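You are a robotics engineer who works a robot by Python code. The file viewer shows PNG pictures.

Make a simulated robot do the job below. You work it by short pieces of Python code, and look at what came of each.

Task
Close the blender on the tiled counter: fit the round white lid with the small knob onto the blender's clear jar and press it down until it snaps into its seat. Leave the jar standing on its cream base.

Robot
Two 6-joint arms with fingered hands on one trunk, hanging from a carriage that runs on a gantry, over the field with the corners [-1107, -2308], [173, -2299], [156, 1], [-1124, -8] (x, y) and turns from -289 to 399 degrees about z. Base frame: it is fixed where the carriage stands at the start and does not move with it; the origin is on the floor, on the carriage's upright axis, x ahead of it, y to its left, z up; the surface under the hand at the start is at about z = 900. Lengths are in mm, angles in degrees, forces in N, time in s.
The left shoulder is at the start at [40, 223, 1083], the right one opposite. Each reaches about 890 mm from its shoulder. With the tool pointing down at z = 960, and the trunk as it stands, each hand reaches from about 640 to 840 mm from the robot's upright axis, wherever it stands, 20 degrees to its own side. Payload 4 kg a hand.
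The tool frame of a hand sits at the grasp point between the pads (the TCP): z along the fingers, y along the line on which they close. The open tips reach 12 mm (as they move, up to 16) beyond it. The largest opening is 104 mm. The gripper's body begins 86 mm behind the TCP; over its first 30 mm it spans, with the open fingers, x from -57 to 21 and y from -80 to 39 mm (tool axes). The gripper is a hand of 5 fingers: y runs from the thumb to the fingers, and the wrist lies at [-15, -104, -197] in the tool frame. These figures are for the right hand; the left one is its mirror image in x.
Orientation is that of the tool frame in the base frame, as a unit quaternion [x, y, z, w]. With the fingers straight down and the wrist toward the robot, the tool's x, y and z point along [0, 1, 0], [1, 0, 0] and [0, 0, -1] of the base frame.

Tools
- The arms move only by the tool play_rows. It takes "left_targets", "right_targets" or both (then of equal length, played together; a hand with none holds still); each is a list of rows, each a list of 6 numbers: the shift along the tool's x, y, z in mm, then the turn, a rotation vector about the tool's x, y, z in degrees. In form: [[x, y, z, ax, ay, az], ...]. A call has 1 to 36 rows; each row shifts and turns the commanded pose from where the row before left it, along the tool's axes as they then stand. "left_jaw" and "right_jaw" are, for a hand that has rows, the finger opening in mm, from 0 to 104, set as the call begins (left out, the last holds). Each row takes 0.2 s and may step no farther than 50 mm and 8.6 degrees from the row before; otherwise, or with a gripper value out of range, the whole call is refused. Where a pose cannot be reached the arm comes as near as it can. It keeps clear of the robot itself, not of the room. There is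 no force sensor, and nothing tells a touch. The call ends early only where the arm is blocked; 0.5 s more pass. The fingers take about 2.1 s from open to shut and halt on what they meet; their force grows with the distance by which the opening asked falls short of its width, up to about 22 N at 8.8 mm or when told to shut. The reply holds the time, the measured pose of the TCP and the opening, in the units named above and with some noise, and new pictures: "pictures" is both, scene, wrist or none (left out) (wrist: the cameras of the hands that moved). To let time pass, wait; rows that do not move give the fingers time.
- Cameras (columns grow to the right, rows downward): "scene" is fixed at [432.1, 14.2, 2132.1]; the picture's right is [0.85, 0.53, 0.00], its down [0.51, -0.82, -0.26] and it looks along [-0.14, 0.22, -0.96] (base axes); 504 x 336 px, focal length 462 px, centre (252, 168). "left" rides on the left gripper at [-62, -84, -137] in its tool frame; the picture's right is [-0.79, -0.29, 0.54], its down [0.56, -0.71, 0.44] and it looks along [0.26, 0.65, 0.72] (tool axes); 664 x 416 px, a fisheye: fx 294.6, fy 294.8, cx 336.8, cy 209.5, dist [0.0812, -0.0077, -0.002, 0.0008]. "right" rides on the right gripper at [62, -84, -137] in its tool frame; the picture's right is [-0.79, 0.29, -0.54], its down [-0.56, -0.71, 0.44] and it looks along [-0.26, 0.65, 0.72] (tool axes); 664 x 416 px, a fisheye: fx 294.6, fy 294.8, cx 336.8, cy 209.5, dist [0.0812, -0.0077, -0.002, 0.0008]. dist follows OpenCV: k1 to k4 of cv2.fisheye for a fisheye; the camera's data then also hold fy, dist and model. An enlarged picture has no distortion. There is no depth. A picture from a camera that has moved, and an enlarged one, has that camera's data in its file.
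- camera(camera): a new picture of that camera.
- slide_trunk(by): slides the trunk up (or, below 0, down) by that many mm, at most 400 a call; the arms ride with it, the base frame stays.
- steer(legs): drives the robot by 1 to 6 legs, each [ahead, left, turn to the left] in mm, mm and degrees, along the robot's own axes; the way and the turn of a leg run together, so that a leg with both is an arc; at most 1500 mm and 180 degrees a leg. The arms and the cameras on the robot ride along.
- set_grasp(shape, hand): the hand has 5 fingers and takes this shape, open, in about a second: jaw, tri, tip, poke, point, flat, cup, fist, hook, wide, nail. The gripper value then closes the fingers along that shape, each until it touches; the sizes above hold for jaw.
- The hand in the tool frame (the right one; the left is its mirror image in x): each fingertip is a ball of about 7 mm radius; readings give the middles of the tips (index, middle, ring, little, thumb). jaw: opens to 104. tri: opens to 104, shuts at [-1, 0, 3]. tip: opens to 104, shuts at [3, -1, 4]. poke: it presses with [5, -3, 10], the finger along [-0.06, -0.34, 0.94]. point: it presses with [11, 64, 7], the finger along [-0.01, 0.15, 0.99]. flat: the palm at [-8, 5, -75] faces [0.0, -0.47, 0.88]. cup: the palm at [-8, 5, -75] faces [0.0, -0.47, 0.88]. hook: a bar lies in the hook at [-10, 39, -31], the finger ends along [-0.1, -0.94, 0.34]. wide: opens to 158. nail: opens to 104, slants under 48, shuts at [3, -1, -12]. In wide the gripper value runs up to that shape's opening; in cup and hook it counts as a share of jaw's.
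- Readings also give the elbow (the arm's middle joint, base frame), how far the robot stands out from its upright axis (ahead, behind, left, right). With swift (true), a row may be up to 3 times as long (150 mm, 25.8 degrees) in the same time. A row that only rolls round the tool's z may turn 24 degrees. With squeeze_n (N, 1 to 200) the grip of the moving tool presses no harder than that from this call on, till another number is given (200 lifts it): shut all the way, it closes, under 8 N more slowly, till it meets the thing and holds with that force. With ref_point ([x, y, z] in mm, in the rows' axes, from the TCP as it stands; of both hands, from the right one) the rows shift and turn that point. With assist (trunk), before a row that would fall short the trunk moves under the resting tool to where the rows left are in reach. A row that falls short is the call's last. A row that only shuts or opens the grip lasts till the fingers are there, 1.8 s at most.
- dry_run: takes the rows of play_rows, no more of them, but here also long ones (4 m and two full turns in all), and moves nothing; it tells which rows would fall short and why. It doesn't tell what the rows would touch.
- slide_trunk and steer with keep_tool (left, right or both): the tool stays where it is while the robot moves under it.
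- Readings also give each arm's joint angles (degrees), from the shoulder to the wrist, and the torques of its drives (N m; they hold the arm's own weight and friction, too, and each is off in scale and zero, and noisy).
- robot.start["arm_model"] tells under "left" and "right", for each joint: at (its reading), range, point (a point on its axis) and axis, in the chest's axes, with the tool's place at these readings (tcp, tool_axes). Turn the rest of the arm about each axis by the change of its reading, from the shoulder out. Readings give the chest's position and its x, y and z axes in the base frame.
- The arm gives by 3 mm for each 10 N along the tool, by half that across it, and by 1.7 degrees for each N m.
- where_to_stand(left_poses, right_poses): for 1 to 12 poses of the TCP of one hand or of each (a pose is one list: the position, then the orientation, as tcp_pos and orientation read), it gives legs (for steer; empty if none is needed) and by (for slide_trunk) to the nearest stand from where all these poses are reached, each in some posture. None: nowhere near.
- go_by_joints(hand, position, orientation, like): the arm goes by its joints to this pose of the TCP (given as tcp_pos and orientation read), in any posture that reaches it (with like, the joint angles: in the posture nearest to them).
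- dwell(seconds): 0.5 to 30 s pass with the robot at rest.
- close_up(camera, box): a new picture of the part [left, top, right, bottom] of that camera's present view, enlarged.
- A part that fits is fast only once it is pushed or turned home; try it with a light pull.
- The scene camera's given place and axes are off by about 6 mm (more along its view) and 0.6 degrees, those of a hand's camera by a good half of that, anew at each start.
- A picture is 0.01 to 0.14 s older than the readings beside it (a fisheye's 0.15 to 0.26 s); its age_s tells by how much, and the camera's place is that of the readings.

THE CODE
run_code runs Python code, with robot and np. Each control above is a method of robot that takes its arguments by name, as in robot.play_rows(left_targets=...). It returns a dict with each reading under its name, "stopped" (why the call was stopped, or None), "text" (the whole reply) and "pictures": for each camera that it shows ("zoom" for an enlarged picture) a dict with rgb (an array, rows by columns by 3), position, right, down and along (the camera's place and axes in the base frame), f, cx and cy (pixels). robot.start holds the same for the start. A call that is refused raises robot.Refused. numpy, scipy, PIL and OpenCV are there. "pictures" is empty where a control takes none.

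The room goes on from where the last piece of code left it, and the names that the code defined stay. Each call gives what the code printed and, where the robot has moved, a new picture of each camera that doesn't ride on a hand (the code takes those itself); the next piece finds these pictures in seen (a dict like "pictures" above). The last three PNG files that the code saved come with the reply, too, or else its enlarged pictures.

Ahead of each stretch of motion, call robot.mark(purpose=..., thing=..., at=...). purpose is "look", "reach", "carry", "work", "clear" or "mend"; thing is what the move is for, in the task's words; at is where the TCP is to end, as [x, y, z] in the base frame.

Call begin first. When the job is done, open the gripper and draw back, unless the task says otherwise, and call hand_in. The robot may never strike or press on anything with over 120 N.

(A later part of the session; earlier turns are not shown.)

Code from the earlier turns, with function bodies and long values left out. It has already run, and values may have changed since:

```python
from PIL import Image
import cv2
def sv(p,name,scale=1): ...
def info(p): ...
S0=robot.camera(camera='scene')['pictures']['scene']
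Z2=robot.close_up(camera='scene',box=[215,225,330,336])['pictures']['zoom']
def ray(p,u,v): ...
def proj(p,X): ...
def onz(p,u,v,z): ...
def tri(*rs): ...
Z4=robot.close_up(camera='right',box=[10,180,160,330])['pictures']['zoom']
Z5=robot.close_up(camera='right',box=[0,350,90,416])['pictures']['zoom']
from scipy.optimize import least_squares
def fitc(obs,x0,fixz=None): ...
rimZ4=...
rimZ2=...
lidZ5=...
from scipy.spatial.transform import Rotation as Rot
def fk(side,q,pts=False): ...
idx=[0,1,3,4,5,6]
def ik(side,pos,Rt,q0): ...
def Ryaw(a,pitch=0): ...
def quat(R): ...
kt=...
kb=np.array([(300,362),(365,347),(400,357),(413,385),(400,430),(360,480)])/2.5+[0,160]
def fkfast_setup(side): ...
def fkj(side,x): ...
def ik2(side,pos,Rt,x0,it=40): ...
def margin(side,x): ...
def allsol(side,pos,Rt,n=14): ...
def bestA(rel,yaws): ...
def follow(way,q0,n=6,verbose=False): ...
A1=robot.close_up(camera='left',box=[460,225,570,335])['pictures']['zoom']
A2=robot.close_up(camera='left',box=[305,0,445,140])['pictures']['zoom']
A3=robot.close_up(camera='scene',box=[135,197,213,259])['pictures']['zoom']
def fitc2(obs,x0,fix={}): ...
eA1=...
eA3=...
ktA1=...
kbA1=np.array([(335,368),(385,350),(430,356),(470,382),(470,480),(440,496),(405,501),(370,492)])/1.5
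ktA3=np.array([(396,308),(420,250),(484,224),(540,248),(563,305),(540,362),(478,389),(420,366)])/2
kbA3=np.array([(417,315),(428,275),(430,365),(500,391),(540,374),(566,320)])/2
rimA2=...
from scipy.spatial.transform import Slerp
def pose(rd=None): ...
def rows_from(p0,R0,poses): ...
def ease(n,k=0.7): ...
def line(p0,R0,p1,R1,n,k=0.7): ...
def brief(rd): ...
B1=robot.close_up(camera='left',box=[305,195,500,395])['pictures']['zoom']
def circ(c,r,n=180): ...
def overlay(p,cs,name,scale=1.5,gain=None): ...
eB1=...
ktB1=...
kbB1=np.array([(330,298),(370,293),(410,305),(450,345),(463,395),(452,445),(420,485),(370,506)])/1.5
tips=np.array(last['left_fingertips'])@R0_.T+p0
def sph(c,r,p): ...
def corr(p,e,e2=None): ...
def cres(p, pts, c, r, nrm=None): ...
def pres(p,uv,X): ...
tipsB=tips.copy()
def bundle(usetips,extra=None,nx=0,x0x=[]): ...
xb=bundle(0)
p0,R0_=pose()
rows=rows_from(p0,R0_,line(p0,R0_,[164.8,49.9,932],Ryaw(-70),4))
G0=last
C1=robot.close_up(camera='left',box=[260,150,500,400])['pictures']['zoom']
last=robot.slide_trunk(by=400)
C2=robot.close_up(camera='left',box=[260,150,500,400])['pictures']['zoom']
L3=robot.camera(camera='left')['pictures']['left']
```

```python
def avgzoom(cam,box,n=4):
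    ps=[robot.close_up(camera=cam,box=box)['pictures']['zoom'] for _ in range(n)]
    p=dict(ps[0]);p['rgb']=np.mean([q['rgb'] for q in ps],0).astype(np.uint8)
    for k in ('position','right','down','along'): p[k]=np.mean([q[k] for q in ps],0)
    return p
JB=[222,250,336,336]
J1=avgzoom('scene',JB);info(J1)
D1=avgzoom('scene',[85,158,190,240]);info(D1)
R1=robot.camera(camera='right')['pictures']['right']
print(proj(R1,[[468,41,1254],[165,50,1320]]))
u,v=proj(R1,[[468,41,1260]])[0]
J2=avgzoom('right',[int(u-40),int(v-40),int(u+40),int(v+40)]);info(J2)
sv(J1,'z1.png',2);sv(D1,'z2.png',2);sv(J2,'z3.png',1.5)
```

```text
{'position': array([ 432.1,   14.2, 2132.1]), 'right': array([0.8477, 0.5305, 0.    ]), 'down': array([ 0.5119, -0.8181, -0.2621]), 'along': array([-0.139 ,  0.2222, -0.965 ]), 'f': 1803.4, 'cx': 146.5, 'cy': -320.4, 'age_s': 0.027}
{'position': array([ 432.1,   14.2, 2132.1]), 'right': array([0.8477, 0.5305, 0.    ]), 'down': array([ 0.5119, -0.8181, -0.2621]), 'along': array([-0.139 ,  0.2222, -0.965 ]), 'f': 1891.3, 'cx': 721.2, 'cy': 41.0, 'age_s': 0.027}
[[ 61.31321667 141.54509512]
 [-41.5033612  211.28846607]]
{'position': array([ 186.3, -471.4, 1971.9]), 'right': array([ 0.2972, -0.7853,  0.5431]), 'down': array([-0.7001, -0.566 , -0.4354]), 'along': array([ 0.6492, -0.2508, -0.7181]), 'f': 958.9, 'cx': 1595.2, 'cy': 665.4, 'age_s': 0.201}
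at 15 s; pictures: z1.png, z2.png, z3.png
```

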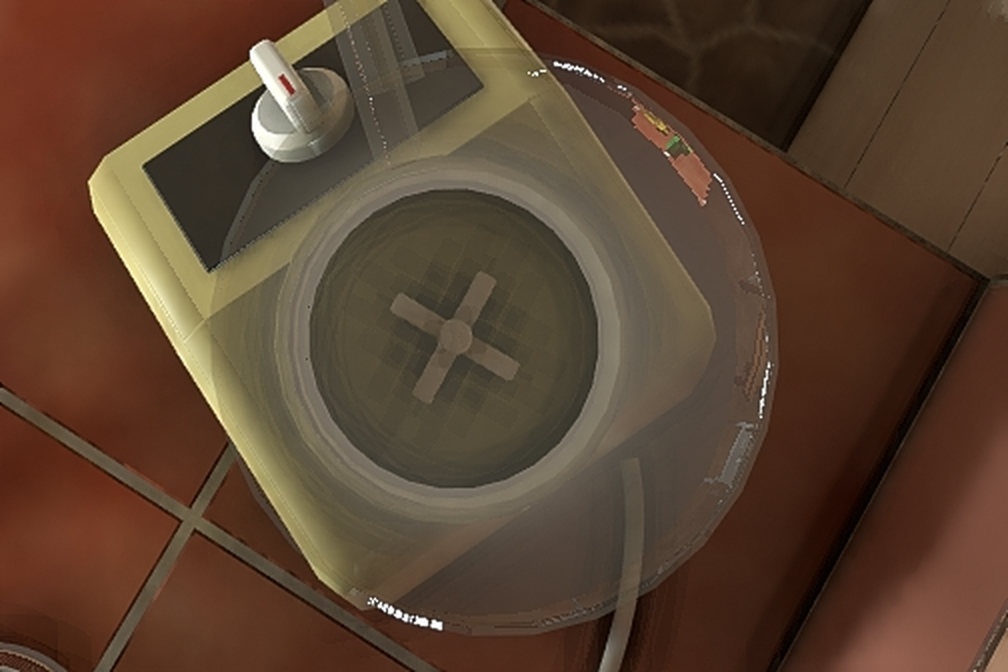

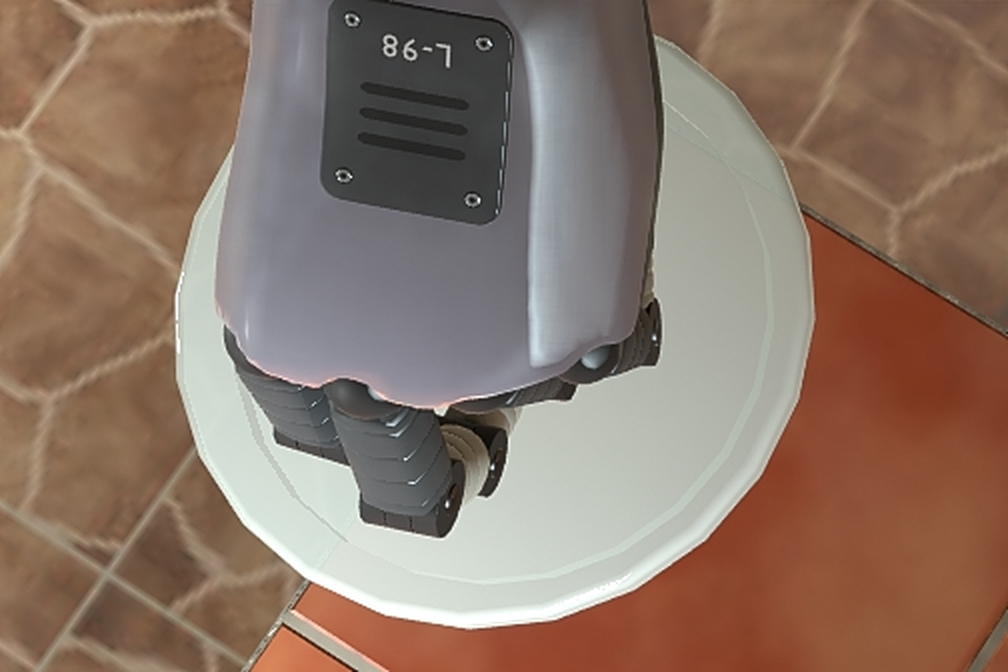

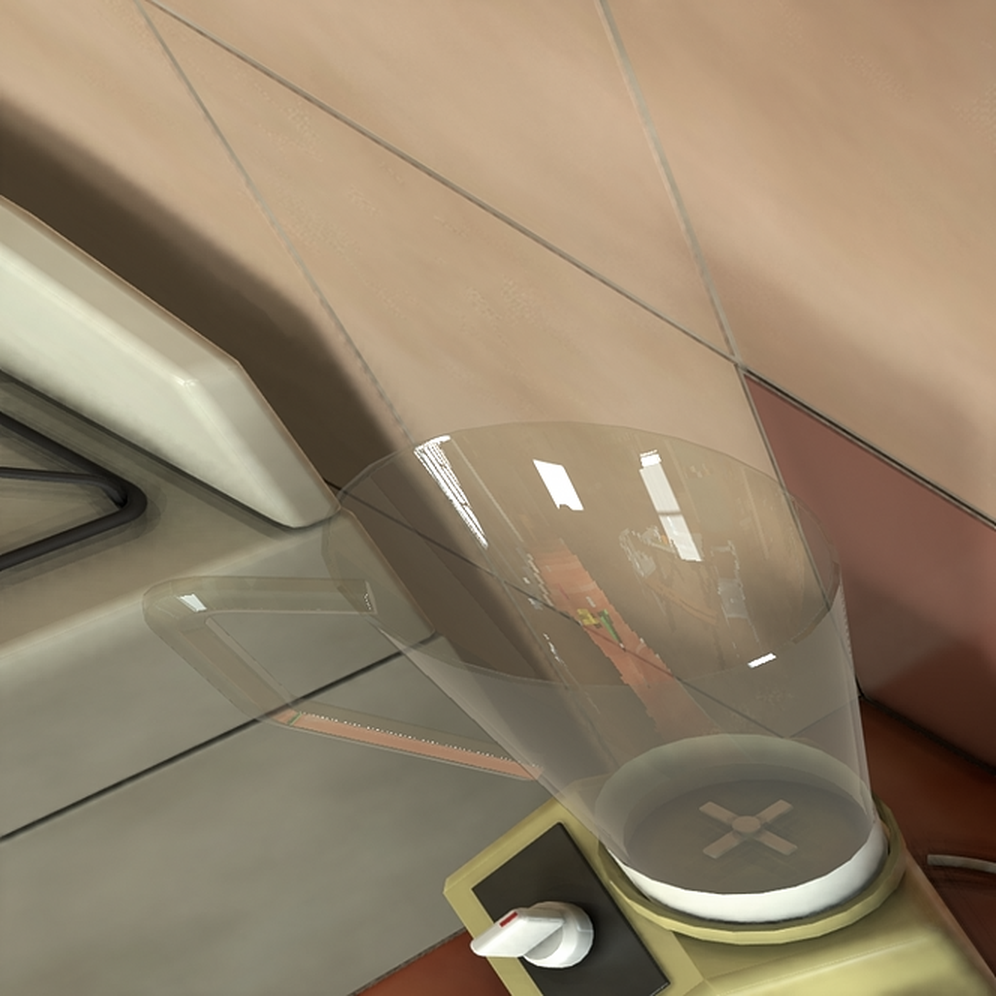

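```python
rimJ1=np.array([(776,310),(760,238),(727,172),(678,117),(617,75),(548,53),(470,48),(262,163),(225,236),(240,462),(271,516),(378,611),(448,631),(522,635),(594,620),(658,585),(712,530),(752,462),(774,386)])/2
rimJ2=np.array([(323,545),(326,515),(338,492),(372,463),(415,443),(470,428),(540,421),(605,426),(670,439),(735,461),(790,493),(825,528),(840,565),(836,602),(815,630),(765,663),(700,681),(620,688),(540,681),(470,665),(400,636),(345,590)])/1.5
S=lambda p:corr(p,xb[0:6]); Lc=lambda p:corr(p,xb[6:12]); Rc=lambda p:corr(p,xb[12:18])
print('rim S',fitc2([(S(J1),rimJ1)],[468,41,1254,65],{2:1254}))
print('rim R',fitc2([(Rc(J2),rimJ2)],[468,41,1254,65],{2:1254}))
print('rim S+R',fitc2([(S(J1),rimJ1),(Rc(J2),rimJ2)],[468,41,1254,65]))
print('blade',onz(S(J1),455/2,337/2,1047).round(1),tri(ray(S(J1),455/2,337/2),ray(Rc(J2),748/1.5,827/1.5)))
eD1=np.array([(660,37),(735,92),(783,160),(810,235),(815,317),(800,398),(765,474),(712,540),(640,591),(560,621),(472,630),(388,616),(310,581),(247,526),(200,454),(177,372),(175,290),(192,215),(228,155)])/2
print('lid S',fitc2([(S(D1),eD1)],[165,50,1313,69.8],{3:69.8}),fitc2([(S(D1),eD1)],[165,50,1313,69.8],{2:1313}))
print('lid S on counter',fitc2([(S(A3),eA3)],[165,50,914.5,69.8],{2:914.5}))
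c=fitc2([(S(J1),rimJ1)],[468,41,1254,65],{2:1254})[0]
overlay(S(J1),[(circ(c[:3],c[3],72),(0,255,0))],'z1.png',2,gain=(20,2))
p0,R0_=pose()
path=line(p0,R0_,[468,41,1300],Ryaw(-20),12)
rows=rows_from(p0,R0_,path+[([468,41,1240],Ryaw(-20))])
print(robot.dry_run(left_targets=rows)['text'])
ch=np.array(last['chest position'])
for yj in (-15,-20,-25,-30):
    print(yj,follow([[*(p0-ch),-70],[*(np.array([468,41,1305])-ch),yj],[*(np.array([468,41,1240])-ch),yj]],np.array(last['left_joint angles'])[idx],12,True)[:2])
```

```text
rim S (array([ 467.9,   41.2, 1254. ,   66. ]), 0.41)
rim R (array([ 466.4,   43.7, 1254. ,   65.3]), 0.96)
rim S+R (array([ 466.5,   41.7, 1256.4,   65.6]), 1.26)
blade [ 468.3   40.7 1047. ] (array([ 466.5,   41.5, 1047. ]), [1.9, 1.9])
lid S (array([ 165.3,   49.5, 1313.9,   69.8]), 0.54) (array([ 165. ,   49.5, 1313. ,   69.9]), 0.54)
lid S on counter (array([165.3,  49.8, 914.5,  69.5]), 0.3)
left hand would fall short: row 12, 13 (row 12: joint 2 at its end (1 is at the shoulder); short by 4.0 mm and 0.0 degrees; another posture of the arm reaches the last pose; with assist the robot looks for a place from which the rows are in reach)
left fingertips at the last pose, as now bent (base frame): [[486.0, 26.0, 1237.0], [491.0, 41.0, 1237.0], [473.0, 67.0, 1307.0], [476.0, 83.0, 1312.0], [446.0, 48.0, 1238.0]]
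([699.0, 444.0, -178.0, -15.0], [-61, 146, 55, 20, 35, 117], 1, np.float64(0.2))
([699.0, 444.0, -244.0, -15.0], [-66, 147, 57, 31, 30, 107], 0, np.float64(22.2))
-15 (np.float64(0.0), np.float64(22.16575029541683))
([699.0, 444.0, -178.0, -20.0], [-63, 146, 52, 23, 40, 111], 1, np.float64(0.3))
([699.0, 444.0, -244.0, -20.0], [-66, 147, 54, 33, 34, 102], 0, np.float64(40.1))
-20 (np.float64(0.0), np.float64(40.13490386738833))
([699.0, 444.0, -178.0, -25.0], [-65, 147, 48, 25, 45, 107], 0, np.float64(0.0))
([699.0, 444.0, -244.0, -25.0], [-66, 147, 51, 34, 39, 98], 0, np.float64(58.7))
-25 (np.float64(0.0), np.float64(58.70894502997017))
([699.0, 444.0, -178.0, -30.0], [-66, 147, 43, 27, 51, 102], 0, np.float64(22.9))
([699.0, 444.0, -244.0, -30.0], [-66, 147, 49, 34, 44, 94], 0, np.float64(77.1))
-30 (np.float64(0.0), np.float64(77.12745243681563))
at 15 s; pictures: scene, z1.png
```

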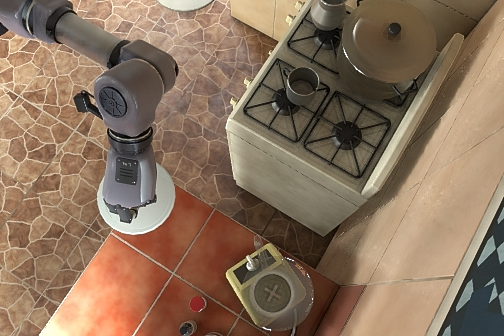

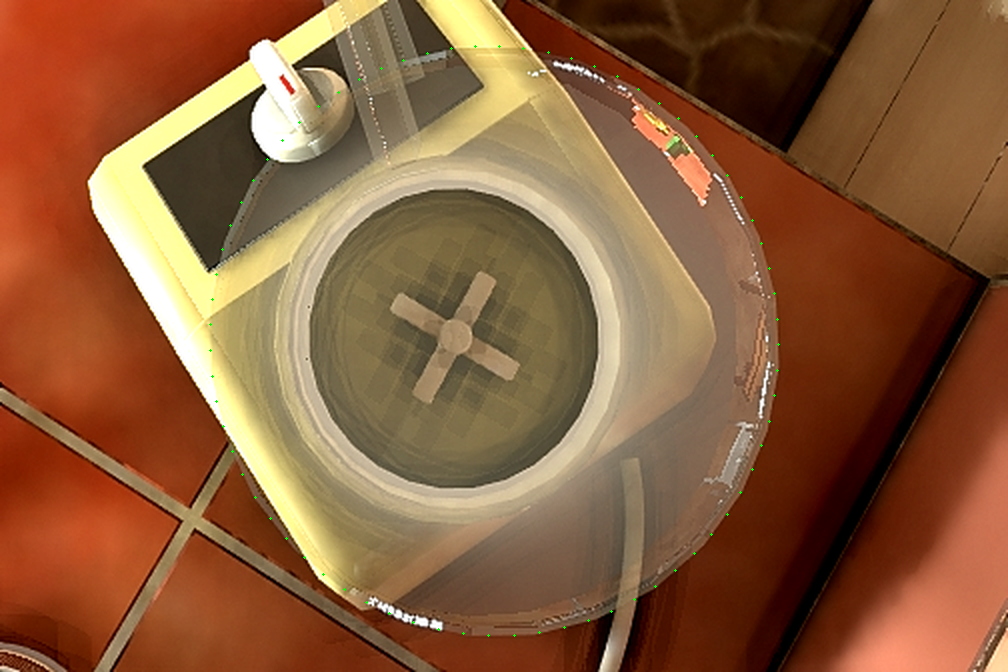

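```python
qn=np.array(last['left_joint angles'])[idx]
def det(q): 
    J=fkj('left',q)[2];return round(np.linalg.det(J)/1000,2),round(np.linalg.svd(J)[1][-1],2)
print(det(qn),det(np.array([70,32,38,-143,84,137.])),det(np.array([-61,146,55,20,35,117.])))
for fwd in (100,150,200,250,300):
  for yj in (-70,-55,-40,-25):
    ch2=ch+[fwd,0,0]
    a=p0-ch
    mm,e,q=follow([[*a,-70],[*(np.array([468,41,1305])-ch2),yj],[*(np.array([468,41,1240])-ch2),yj]],qn,25)
    print(fwd,yj,round(mm),round(e,1),q.round(),det(q))
```

```text
(np.float64(1.16), np.float64(0.27)) (np.float64(-7.32), np.float64(0.95)) (np.float64(4.25), np.float64(0.89))
100 -70 0 29.1 [-66. 140.  52.  24.  68.  62.] (np.float64(6.38), np.float64(0.87))
100 -55 4 0.2 [-62. 137.  64.  23.  53.  71.] (np.float64(5.96), np.float64(1.07))
100 -40 10 0.3 [-56. 135.  74.  22.  37.  82.] (np.float64(4.44), np.float64(1.19))
100 -25 14 0.3 [-51. 133.  82.  18.  23.  95.] (np.float64(2.64), np.float64(0.79))
150 -70 8 0.3 [-58. 133.  68.  14.  59.  62.] (np.float64(6.54), np.float64(1.15))
150 -55 14 0.3 [-52. 129.  77.  11.  46.  74.] (np.float64(5.15), np.float64(1.22))
150 -40 19 0.3 [-47. 125.  84.   6.  32.  89.] (np.float64(3.58), np.float64(1.08))
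150 -25 23 0.3 [-43. 123.  89.  -6.  20. 110.] (np.float64(2.38), np.float64(0.75))
200 -70 18 0.3 [-48. 124.  79.  -0.  54.  67.] (np.float64(5.56), np.float64(1.18))
200 -55 24 0.3 [-42. 119.  85.  -7.  42.  83.] (np.float64(4.16), np.float64(1.04))
200 -40 29 0.3 [-37. 114.  90. -20.  32. 104.] (np.float64(2.97), np.float64(0.83))
200 -25 15 0.4 [  18.   63.   89. -101.   74.  154.] (np.float64(-4.25), np.float64(0.96))
250 -70 29 0.3 [-37. 112.  86. -19.  54.  78.] (np.float64(4.18), np.float64(0.97))
250 -55 31 0.3 [-29. 104.  90. -33.  46.  99.] (np.float64(2.77), np.float64(0.72))
250 -40 30 1.5 [  1.  78.  92. -78.  63. 136.] (np.float64(-1.42), np.float64(0.36))
250 -25 13 10.1 [ -8.  88.  97. -79.  49. 155.] (np.float64(0.0), np.float64(0.0))
300 -70 30 1.1 [ -4.  81.  89. -63.  76. 103.] (np.float64(-0.78), np.float64(0.18))
300 -55 30 18.2 [ -8.  85.  91. -62.  66. 116.] (np.float64(0.0), np.float64(0.0))
300 -40 30 32.7 [ -8.  86.  94. -69.  61. 134.] (np.float64(0.02), np.float64(0.0))
300 -25 10 42.8 [ -4.  85.  99. -84.  60. 159.] (np.float64(-0.5), np.float64(0.14))
at 15 s; pictures: none, as the robot has not moved
```

```python
robot.mark(purpose='carry',thing='round white lid',at=[361,52,1332])
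last=robot.steer(legs=[[195,0,0]]); brief(last); print(last['right_tcp_pos'],last['robot x, y, heading'])
p0,R0_=pose(); ch=np.array(last['chest position'])
path=line(p0,R0_,[468,41,1302],Ryaw(-55),7)
rows=rows_from(p0,R0_,path+[([468,41,1270],Ryaw(-55)),([468,41,1240],Ryaw(-55))])
print(robot.dry_run(left_targets=rows)['text'])
q=np.array(last['left_joint angles'])[idx]
for p,R in path:
    q,e=ik2('left',p-ch,R,q);print(p.round(),q.round(),round(e,1),det(q),(fkj('left',q)[3][[2,4]]+ch).round().tolist())
```

```text
stopped stopped in leg 1: the robot was blocked (the scanner: something stands in an arm's way); the commanded pose is now the measured one
clock 21.8
left_tcp_pos [361.5, 53.0, 1333.1]
left_orientation [0.984, 0.176, 0.0, -0.001]
left_finger_gap 27.9
left_fingertips [[-7.1, 22.2, 3.9], [9.6, 22.5, 4.5], [26.1, -4.2, -65.8], [43.2, -6.9, -70.6], [0.9, -22.9, 3.0]]
left_joint angles [0.6, 91.1, 0.0, 88.6, -53.5, 79.5, 105.3]
left_joint torques [8.83, 17.5, 0.44, -0.2, 1.59, -0.59, -0.08]
chest position [-35.0, -401.9, 1483.7]
tool z [-0.0004  0.002  -1.    ] yaw -69.7
[467.7, -532.3, 1834.9] [-36.0, -403.7, 0.8]
every row is in reach
left fingertips at the last pose, as now bent (base frame): [[476.0, 18.0, 1236.0], [490.0, 28.0, 1236.0], [489.0, 59.0, 1306.0], [500.0, 70.0, 1311.0], [457.0, 59.0, 1237.0]]
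[ 370.   52. 1331.] [ -1.  92.  88. -52.  77. 105.] 0.1 (np.float64(1.38), np.float64(0.32)) [[36.0, 165.0, 1498.0], [346.0, 154.0, 1528.0]]
[ 385.   50. 1326.] [-10. 100.  88. -43.  69. 101.] 0.0 (np.float64(2.64), np.float64(0.61)) [[45.0, 160.0, 1535.0], [357.0, 152.0, 1523.0]]
[ 405.   48. 1321.] [-18. 106.  87. -35.  63.  98.] 0.0 (np.float64(3.52), np.float64(0.81)) [[62.0, 153.0, 1562.0], [372.0, 148.0, 1518.0]]
[ 425.   46. 1315.] [-24. 111.  86. -28.  57.  96.] 0.2 (np.float64(4.11), np.float64(0.94)) [[81.0, 143.0, 1582.0], [387.0, 144.0, 1512.0]]
[ 444.   44. 1309.] [-29. 115.  85. -21.  53.  94.] 0.1 (np.float64(4.48), np.float64(1.02)) [[100.0, 134.0, 1595.0], [402.0, 140.0, 1506.0]]
[ 459.   42. 1305.] [-32. 118.  84. -16.  50.  92.] 0.0 (np.float64(4.67), np.float64(1.06)) [[115.0, 126.0, 1602.0], [414.0, 137.0, 1502.0]]
[ 468.   41. 1302.] [-34. 119.  84. -13.  49.  92.] 0.0 (np.float64(4.76), np.float64(1.09)) [[124.0, 121.0, 1606.0], [420.0, 135.0, 1499.0]]
at 22 s; pictures: scene
```

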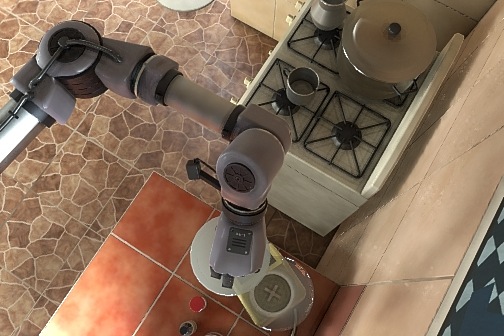

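```python
R2=robot.camera(camera='right')['pictures']['right']; sv(R2,'r.png',1.5)
L4=robot.camera(camera='left')['pictures']['left']; sv(L4,'l.png',1.5)
J3=avgzoom('scene',JB,2); overlay(S(J3),[(circ([467.9,41.2,1254],66,72),(0,255,0))],'z1.png',2)
print(proj(R2,[[468,41,1254]]), last['right_joint torques'])
```

```text
[[  3.93953055 194.30286015]] [12.16, 1.12, 0.28, 4.42, -0.29, 0.4, -0.13]
at 22 s; pictures: r.png, l.png, z1.png
```

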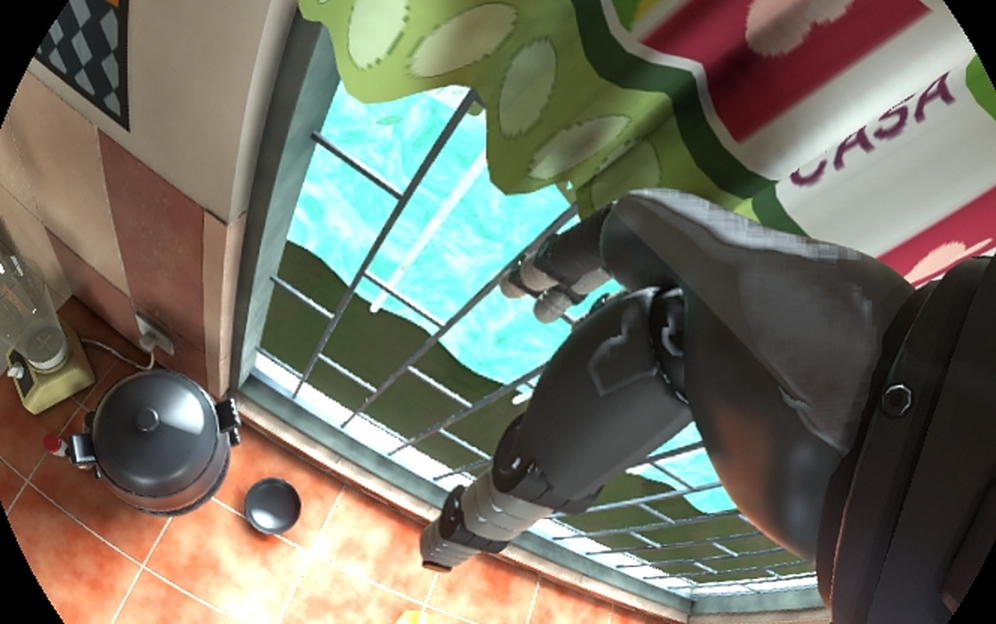

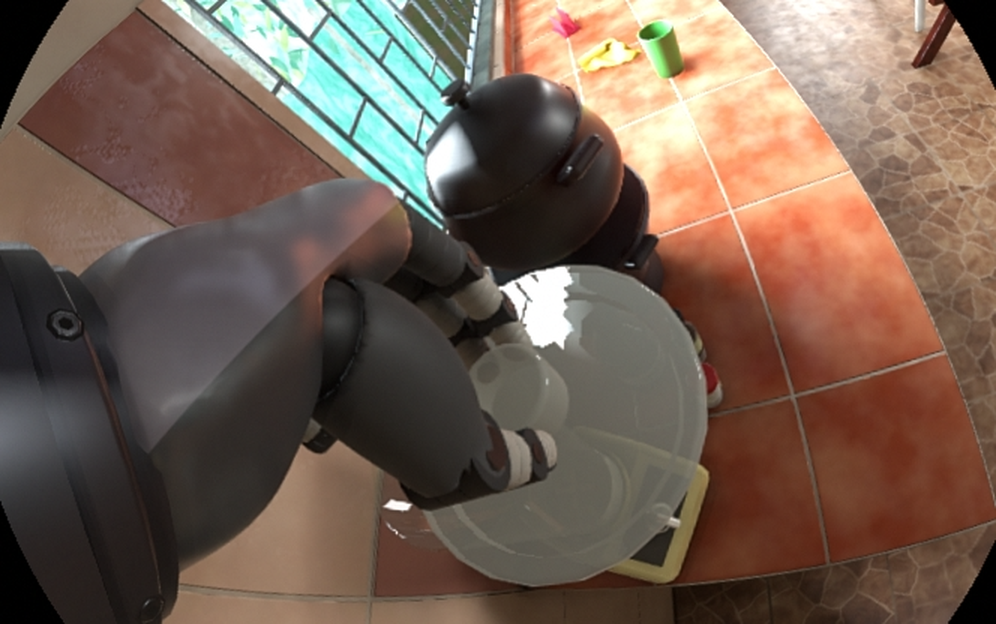

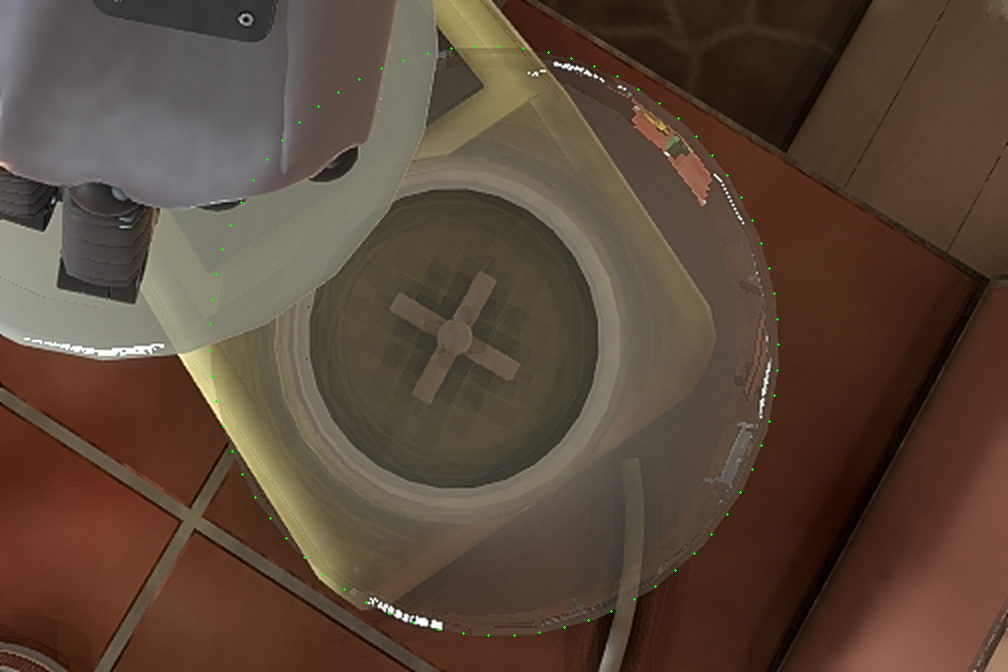

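```python
robot.mark(purpose='carry',thing='round white lid',at=[467.6,42.3,1300])
p0,R0_=pose()
rows=rows_from(p0,R0_,line(p0,R0_,[467.6,42.3,1300],Ryaw(-55),8))
last=robot.play_rows(left_targets=rows); brief(last)
J4=avgzoom('scene',[216,244,342,336],3); sv(J4,'z1.png',2)
C3=robot.close_up(camera='left',box=[260,150,500,400])['pictures']['zoom']; sv(C3,'z2.png',1.5)
K1=robot.close_up(camera='right',box=[0,130,40,250])['pictures']['zoom']; info(K1); sv(K1,'z3.png',1.5)
```

```text
stopped None
clock 23.9
left_tcp_pos [469.1, 41.2, 1299.0]
left_orientation [0.954, 0.301, -0.003, -0.002]
left_finger_gap 27.9
left_fingertips [[-7.1, 22.2, 3.9], [9.6, 22.5, 4.5], [26.1, -4.2, -65.8], [43.2, -6.9, -70.6], [-0.1, -23.3, 3.0]]
left_joint angles [-35.3, 120.5, 0.0, 83.6, -11.1, 48.6, 90.4]
left_joint torques [13.62, 12.05, 0.65, -3.48, 1.14, -0.48, -0.08]
chest position [-35.0, -401.9, 1483.7]
tool z [-0.0069  0.002  -1.    ] yaw -55.0
{'position': array([ 383.3, -470.5, 1971.1]), 'right': array([ 0.2956, -0.7862,  0.5426]), 'down': array([-0.7007, -0.5645, -0.4362]), 'along': array([ 0.6493, -0.2514, -0.7178]), 'f': 1021.5, 'cx': 1980.4, 'cy': 443.4, 'age_s': 0.192}
at 24 s; pictures: scene, z1.png, z2.png, z3.png
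```

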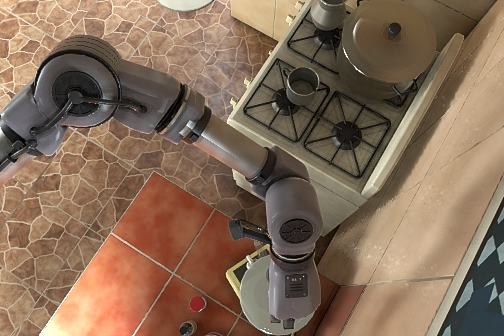

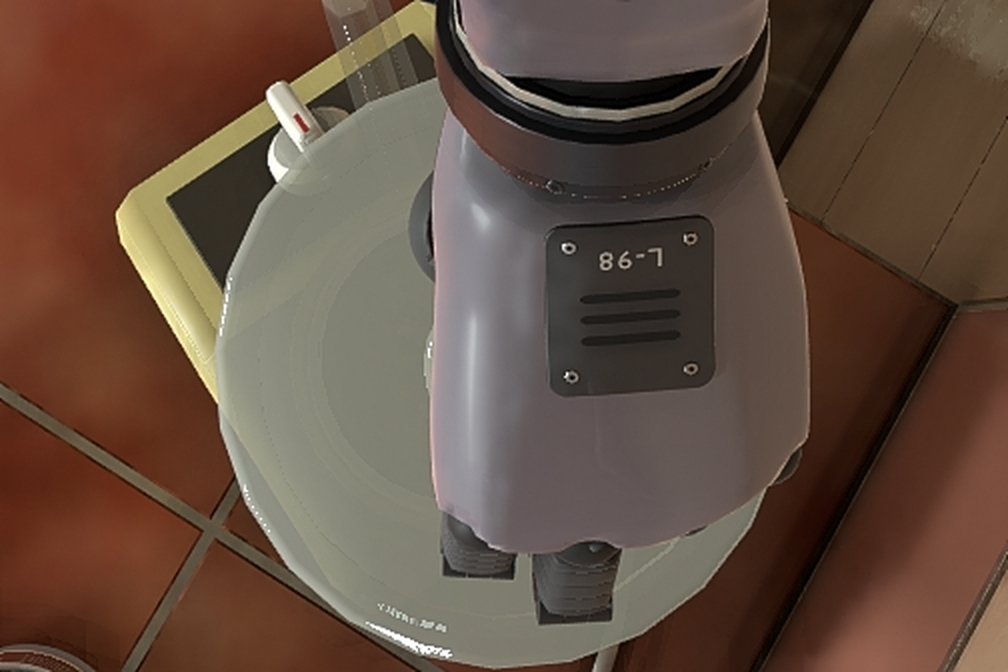

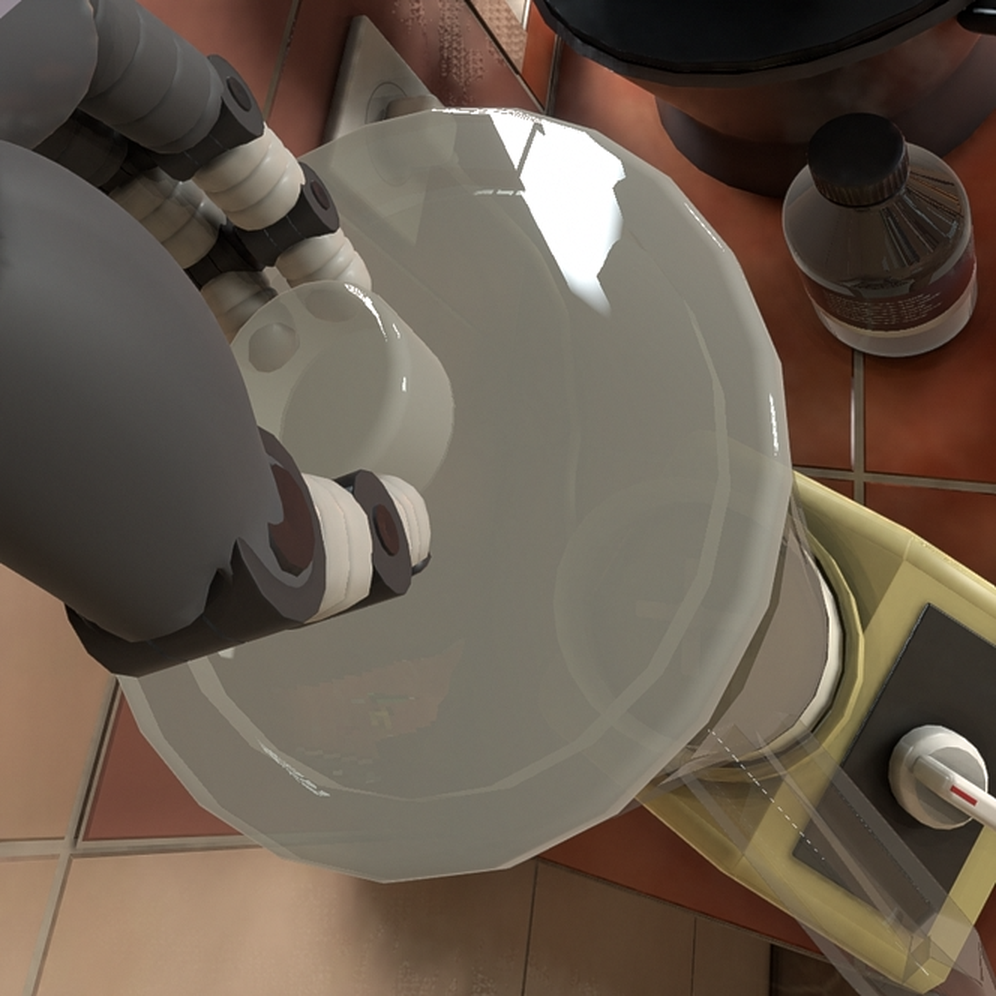

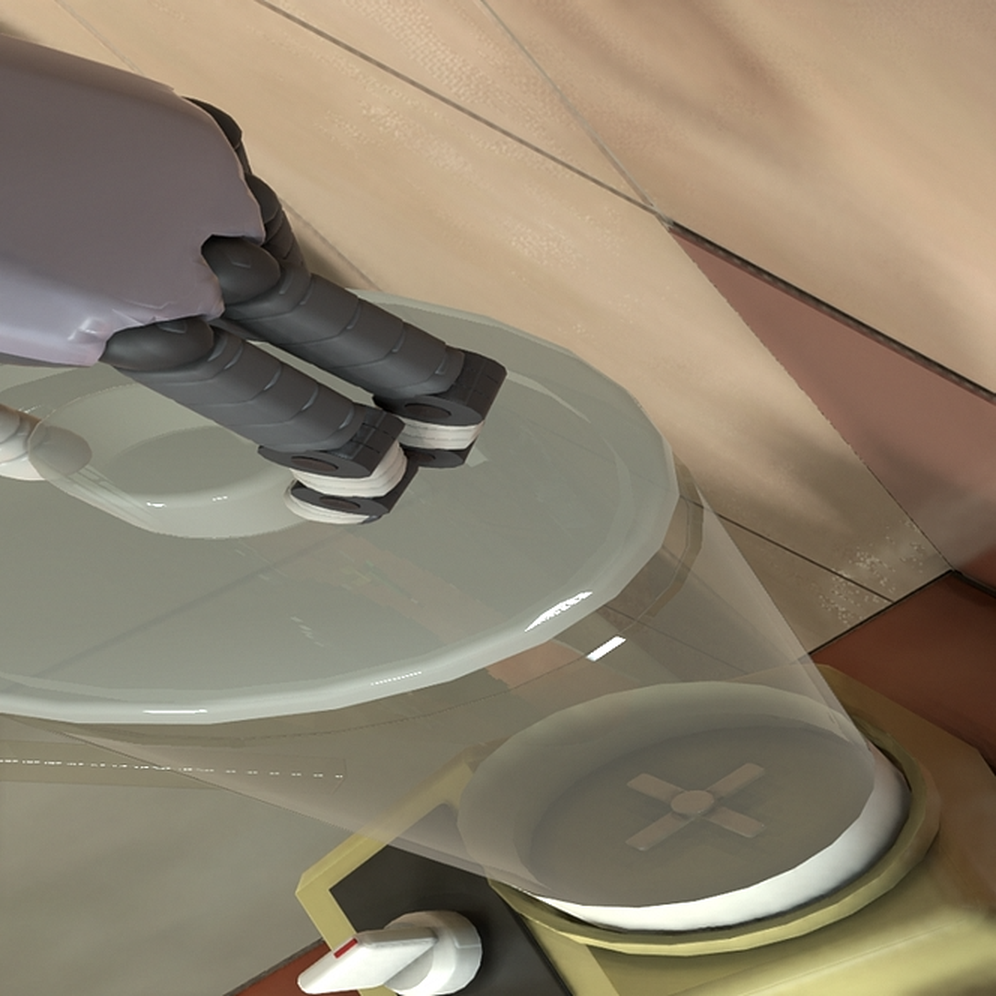

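```python
eJ4=np.array([(435,80),(360,108),(300,152),(256,207),(227,273),(218,346),(222,421),(246,494),(287,560),(343,614),(412,651),(487,668),(562,664),(636,639),(700,590),(745,532)])/2
p0,R0_=pose()
cl=fitc2([(S(J4),eJ4)],[468,41,p0[2]-18,69.8],{2:p0[2]-18});print('lid',cl,'tcp',p0)
print(fitc2([(S(J4),eJ4)],[468,41,p0[2]-18,69.8],{3:69.7}))
overlay(S(J4),[(circ(cl[0][:3],cl[0][3],72),(255,0,0)),(circ([467.9,41.2,1254],66,72),(0,255,0))],'z1.png',2,gain=(40,2))
# in-hand shift: compare lid vertices between the pictures C1 (on the counter) and C3
a=cv2.cvtColor(C1['rgb'],cv2.COLOR_RGB2GRAY);b=cv2.cvtColor(C3['rgb'],cv2.COLOR_RGB2GRAY)
ea=cv2.Canny(cv2.resize(a,None,fx=1.5,fy=1.5,interpolation=cv2.INTER_CUBIC),30,70)
im=np.array(Image.fromarray(C3['rgb']).resize((996,996),Image.LANCZOS));im[ea>0]=(255,0,0);Image.fromarray(im).save('z2.png')
overlay(Rc(K1),[(circ(cl[0][:3],cl[0][3],144),(255,0,0)),(circ([467.9,41.2,1254],66,144),(0,255,0))],'z3.png',1.5)
```

```text
lid (array([ 469.2,   40.4, 1281. ,   69.2]), 0.41) tcp [ 469.1   41.2 1299. ]
(array([ 469.5,   40.5, 1275.6,   69.7]), 0.41)
at 24 s; pictures: z1.png, z2.png, z3.png
```

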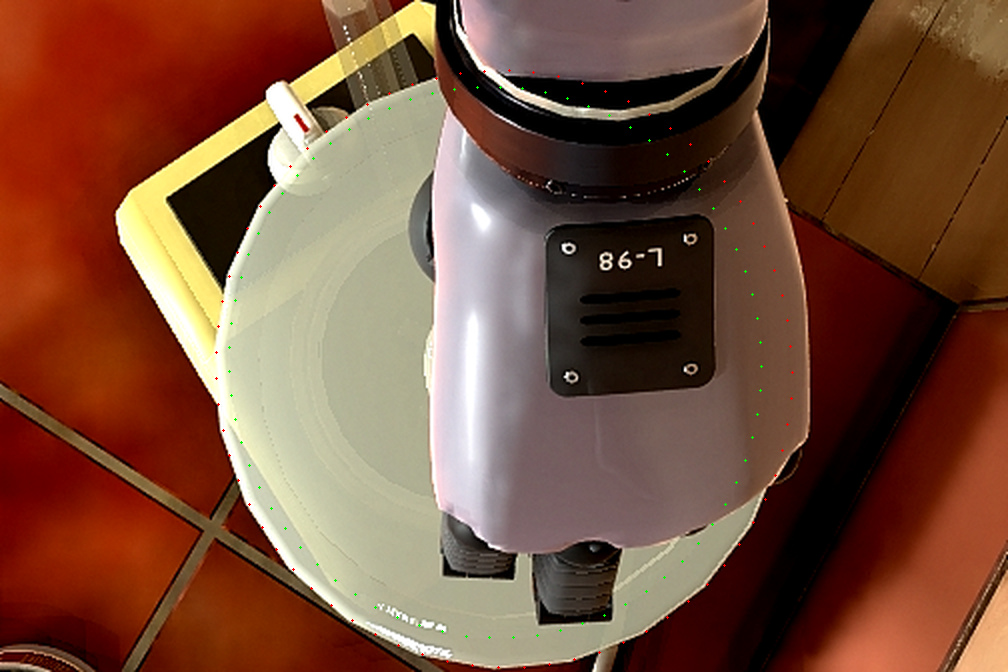

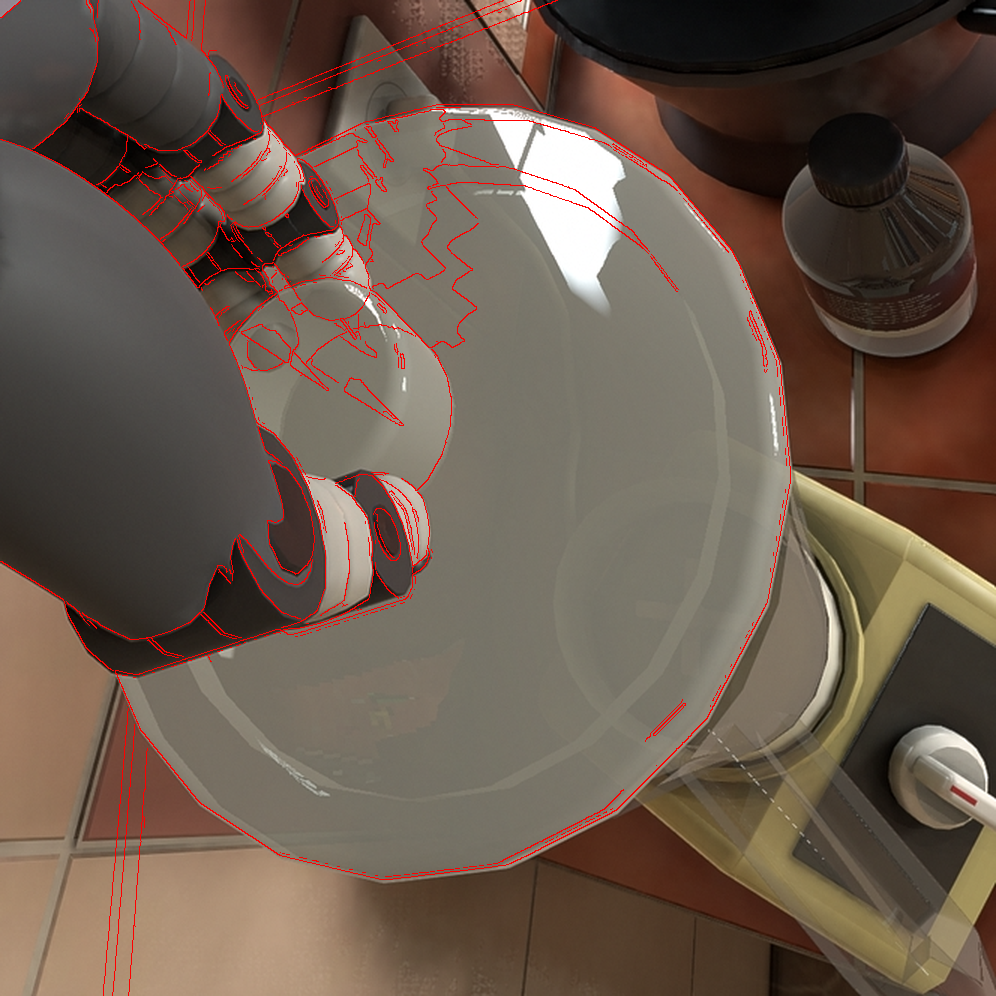

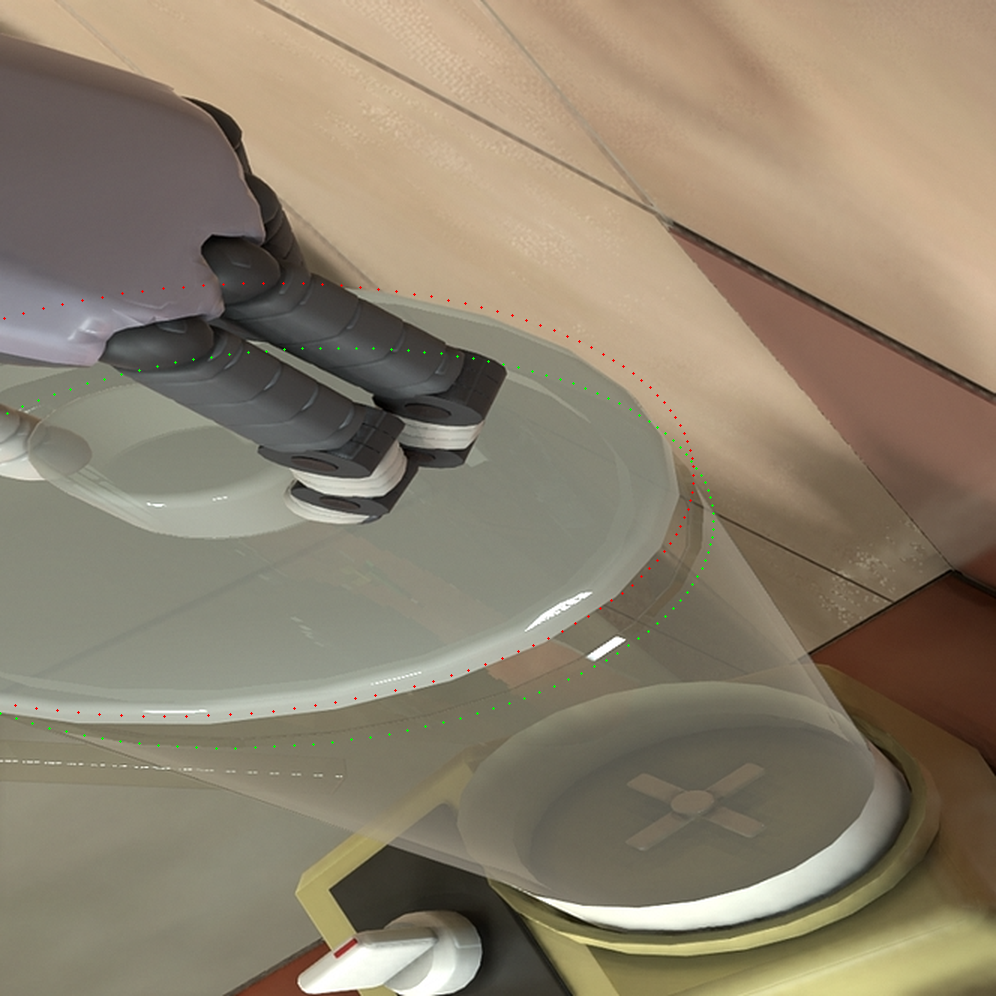

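```python
H0=last
robot.mark(purpose='carry',thing='round white lid',at=[467.7,42.0,1275])
p0,R0_=pose()
Rt=Ryaw(-55)
tgt=p0+[-1.4,0.8,0]
poses=[([tgt[0],tgt[1],z],Rt) for z in (1294,1288,1283,1279,1275)]
last=robot.play_rows(left_targets=rows_from(p0,R0_,poses)); brief(last)
def look3(tag=''):
    a=avgzoom('scene',[216,244,342,336],2)
    b=robot.close_up(camera='left',box=[260,150,500,400])['pictures']['zoom']
    c=robot.close_up(camera='right',box=[0,130,40,250])['pictures']['zoom']
    overlay(S(a),[(circ([467.9,41.2,1258],69.6,72),(255,0,0))],'z1.png',2);sv(b,'z2.png',1.5);sv(c,'z3.png',1.5)
    return a,b,c
V1=look3()
```

```text
stopped None
clock 25.1
left_tcp_pos [466.6, 42.0, 1274.6]
left_orientation [0.953, 0.302, 0.003, 0.002]
left_finger_gap 27.9
left_fingertips [[-7.1, 22.2, 3.9], [9.8, 20.9, 4.9], [26.1, -4.2, -65.8], [43.2, -6.9, -70.6], [-0.1, -23.3, 3.0]]
left_joint angles [-37.9, 119.5, 0.0, 84.5, -9.3, 45.7, 87.1]
left_joint torques [13.23, 12.53, 0.72, -3.25, 1.06, -0.42, -0.13]
chest position [-35.0, -401.9, 1483.7]
tool z [ 0.0069 -0.002  -1.    ] yaw -54.8
at 25 s; pictures: scene, z1.png, z2.png, z3.png
```

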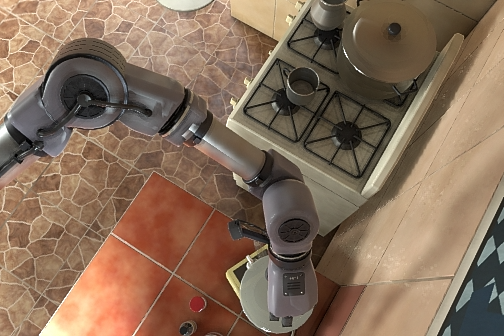

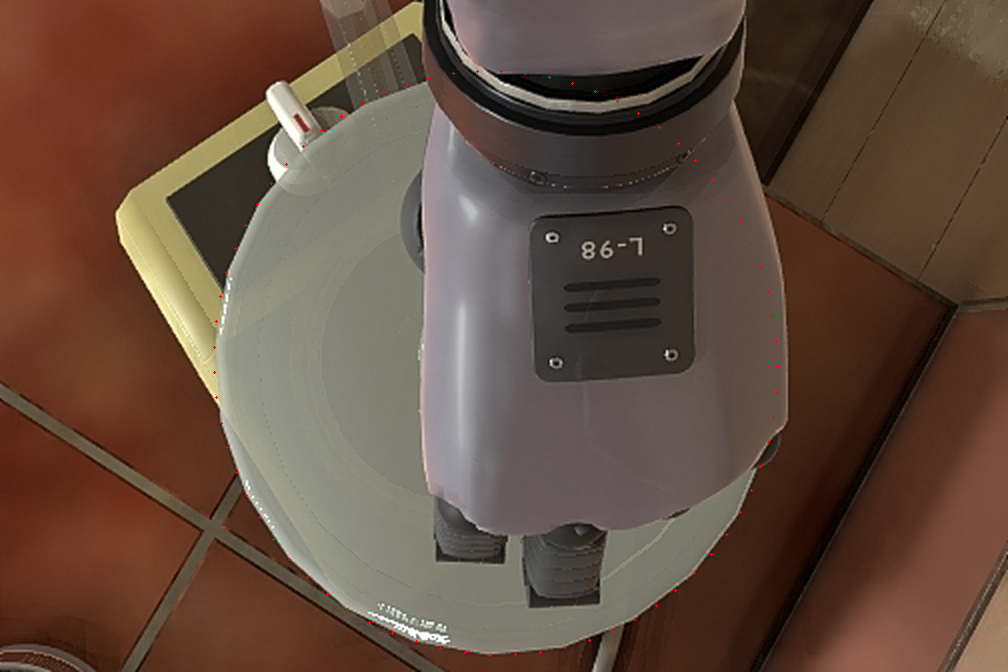

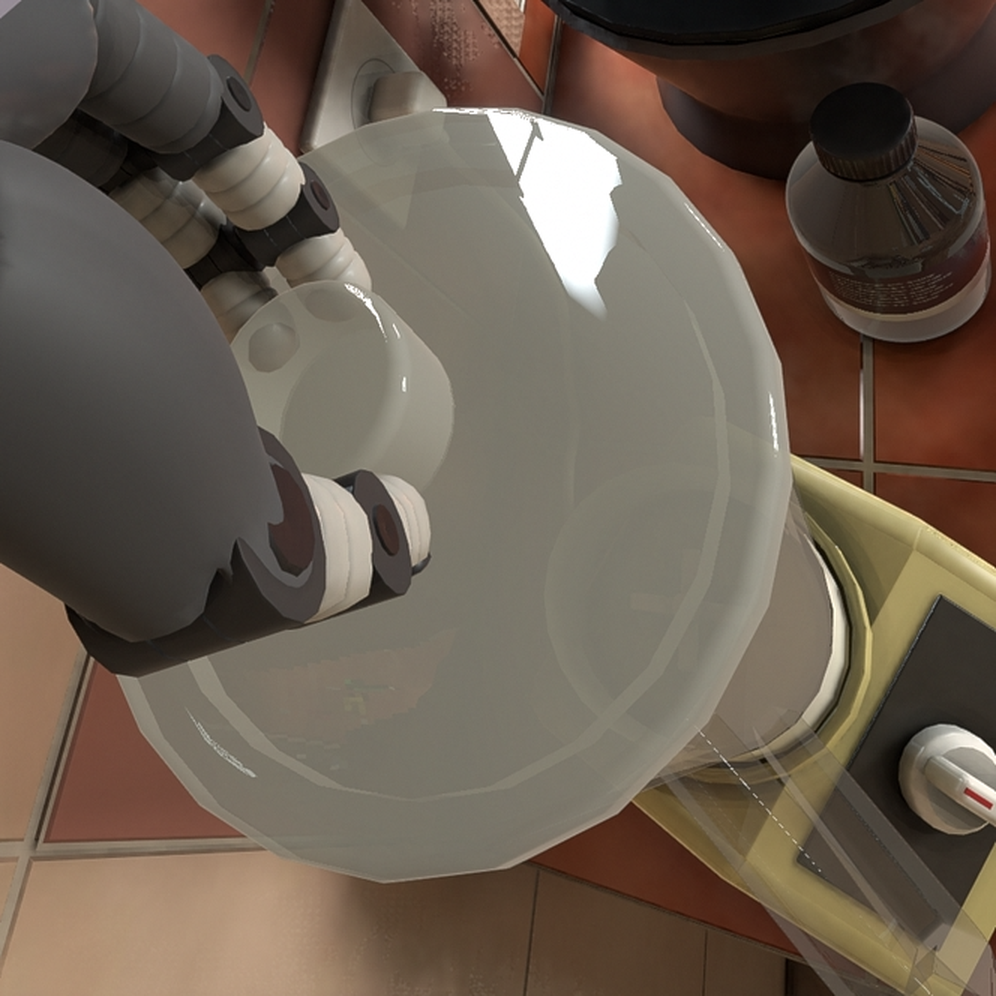

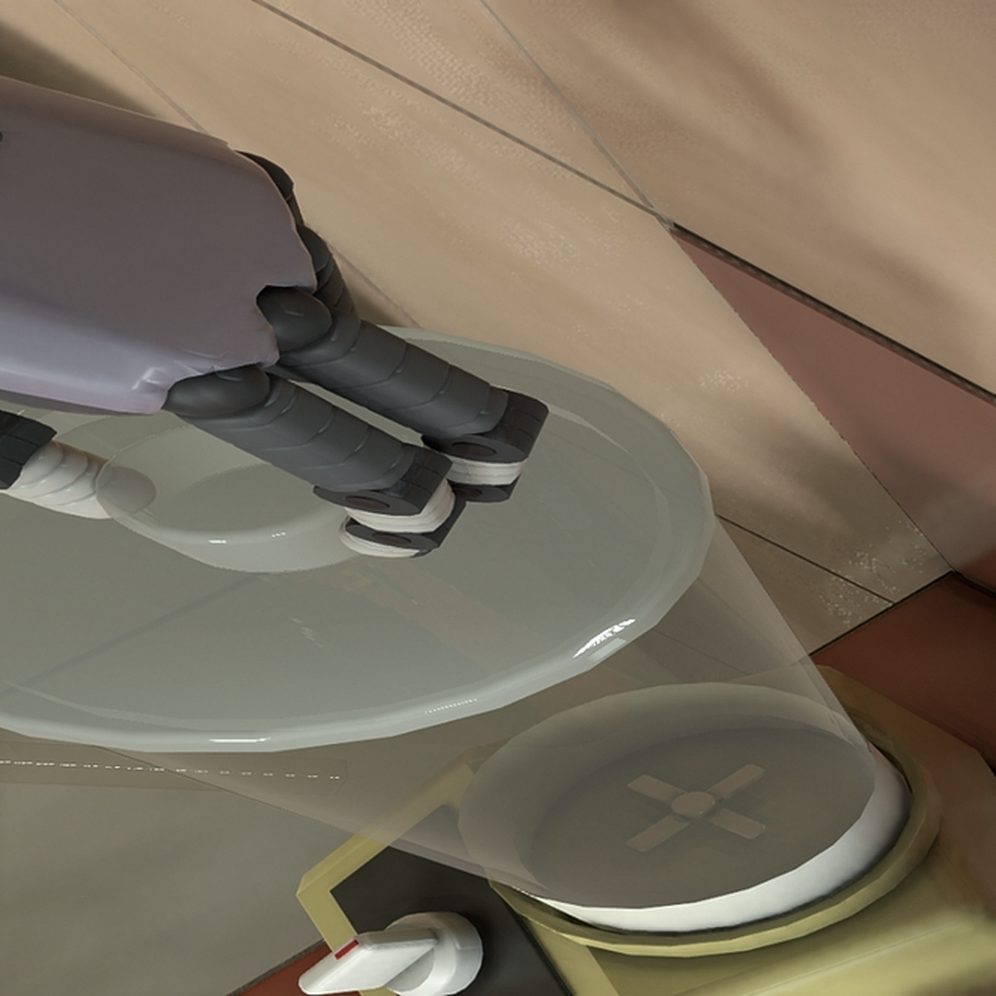

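```python
H1=last
for rd in (G0,H0,H1):
    p,R,_,_=fkj('left',np.array(rd['left_joint angles'])[idx]);print((p+rd['chest position']).round(1),R[:,2].round(4))
robot.mark(purpose='work',thing='round white lid',at=[467.5,42.0,1265])
p0,R0_=pose()
Rm=Slerp([0,1],Rot.from_matrix([R0_,Ryaw(-54.8)]))(0.8).as_matrix()
poses=[([p0[0]+0.5,p0[1],p0[2]-d],Rm) for d in (2.5,5,7.5,10)]
last=robot.play_rows(left_targets=rows_from(p0,R0_,poses)); brief(last); H2=last
V2=look3()
```

```text
[169.3  47.2 932.3] [ 0.      0.0008 -1.    ]
[ 471.7   37.8 1299.9] [-0.0038  0.0025 -1.    ]
[ 470.5   38.7 1276.2] [ 0.0069 -0.0021 -1.    ]
stopped None
clock 26.4
left_tcp_pos [468.2, 42.1, 1274.9]
left_orientation [0.954, 0.301, 0.004, 0.001]
left_finger_gap 29.6
left_fingertips [[-7.7, 20.5, 3.5], [10.2, 20.8, 2.2], [26.1, -4.2, -65.8], [43.2, -6.9, -70.6], [-1.5, -24.0, 2.9]]
left_joint angles [-38.4, 119.7, 0.0, 84.6, -8.6, 45.4, 86.4]
left_joint torques [5.79, 8.55, 0.66, -3.38, -0.91, -1.88, -0.38]
chest position [-33.9, -402.0, 1483.8]
tool z [ 0.0082  0.0005 -1.    ] yaw -55.0
at 26 s; pictures: scene, z1.png, z2.png, z3.png
```

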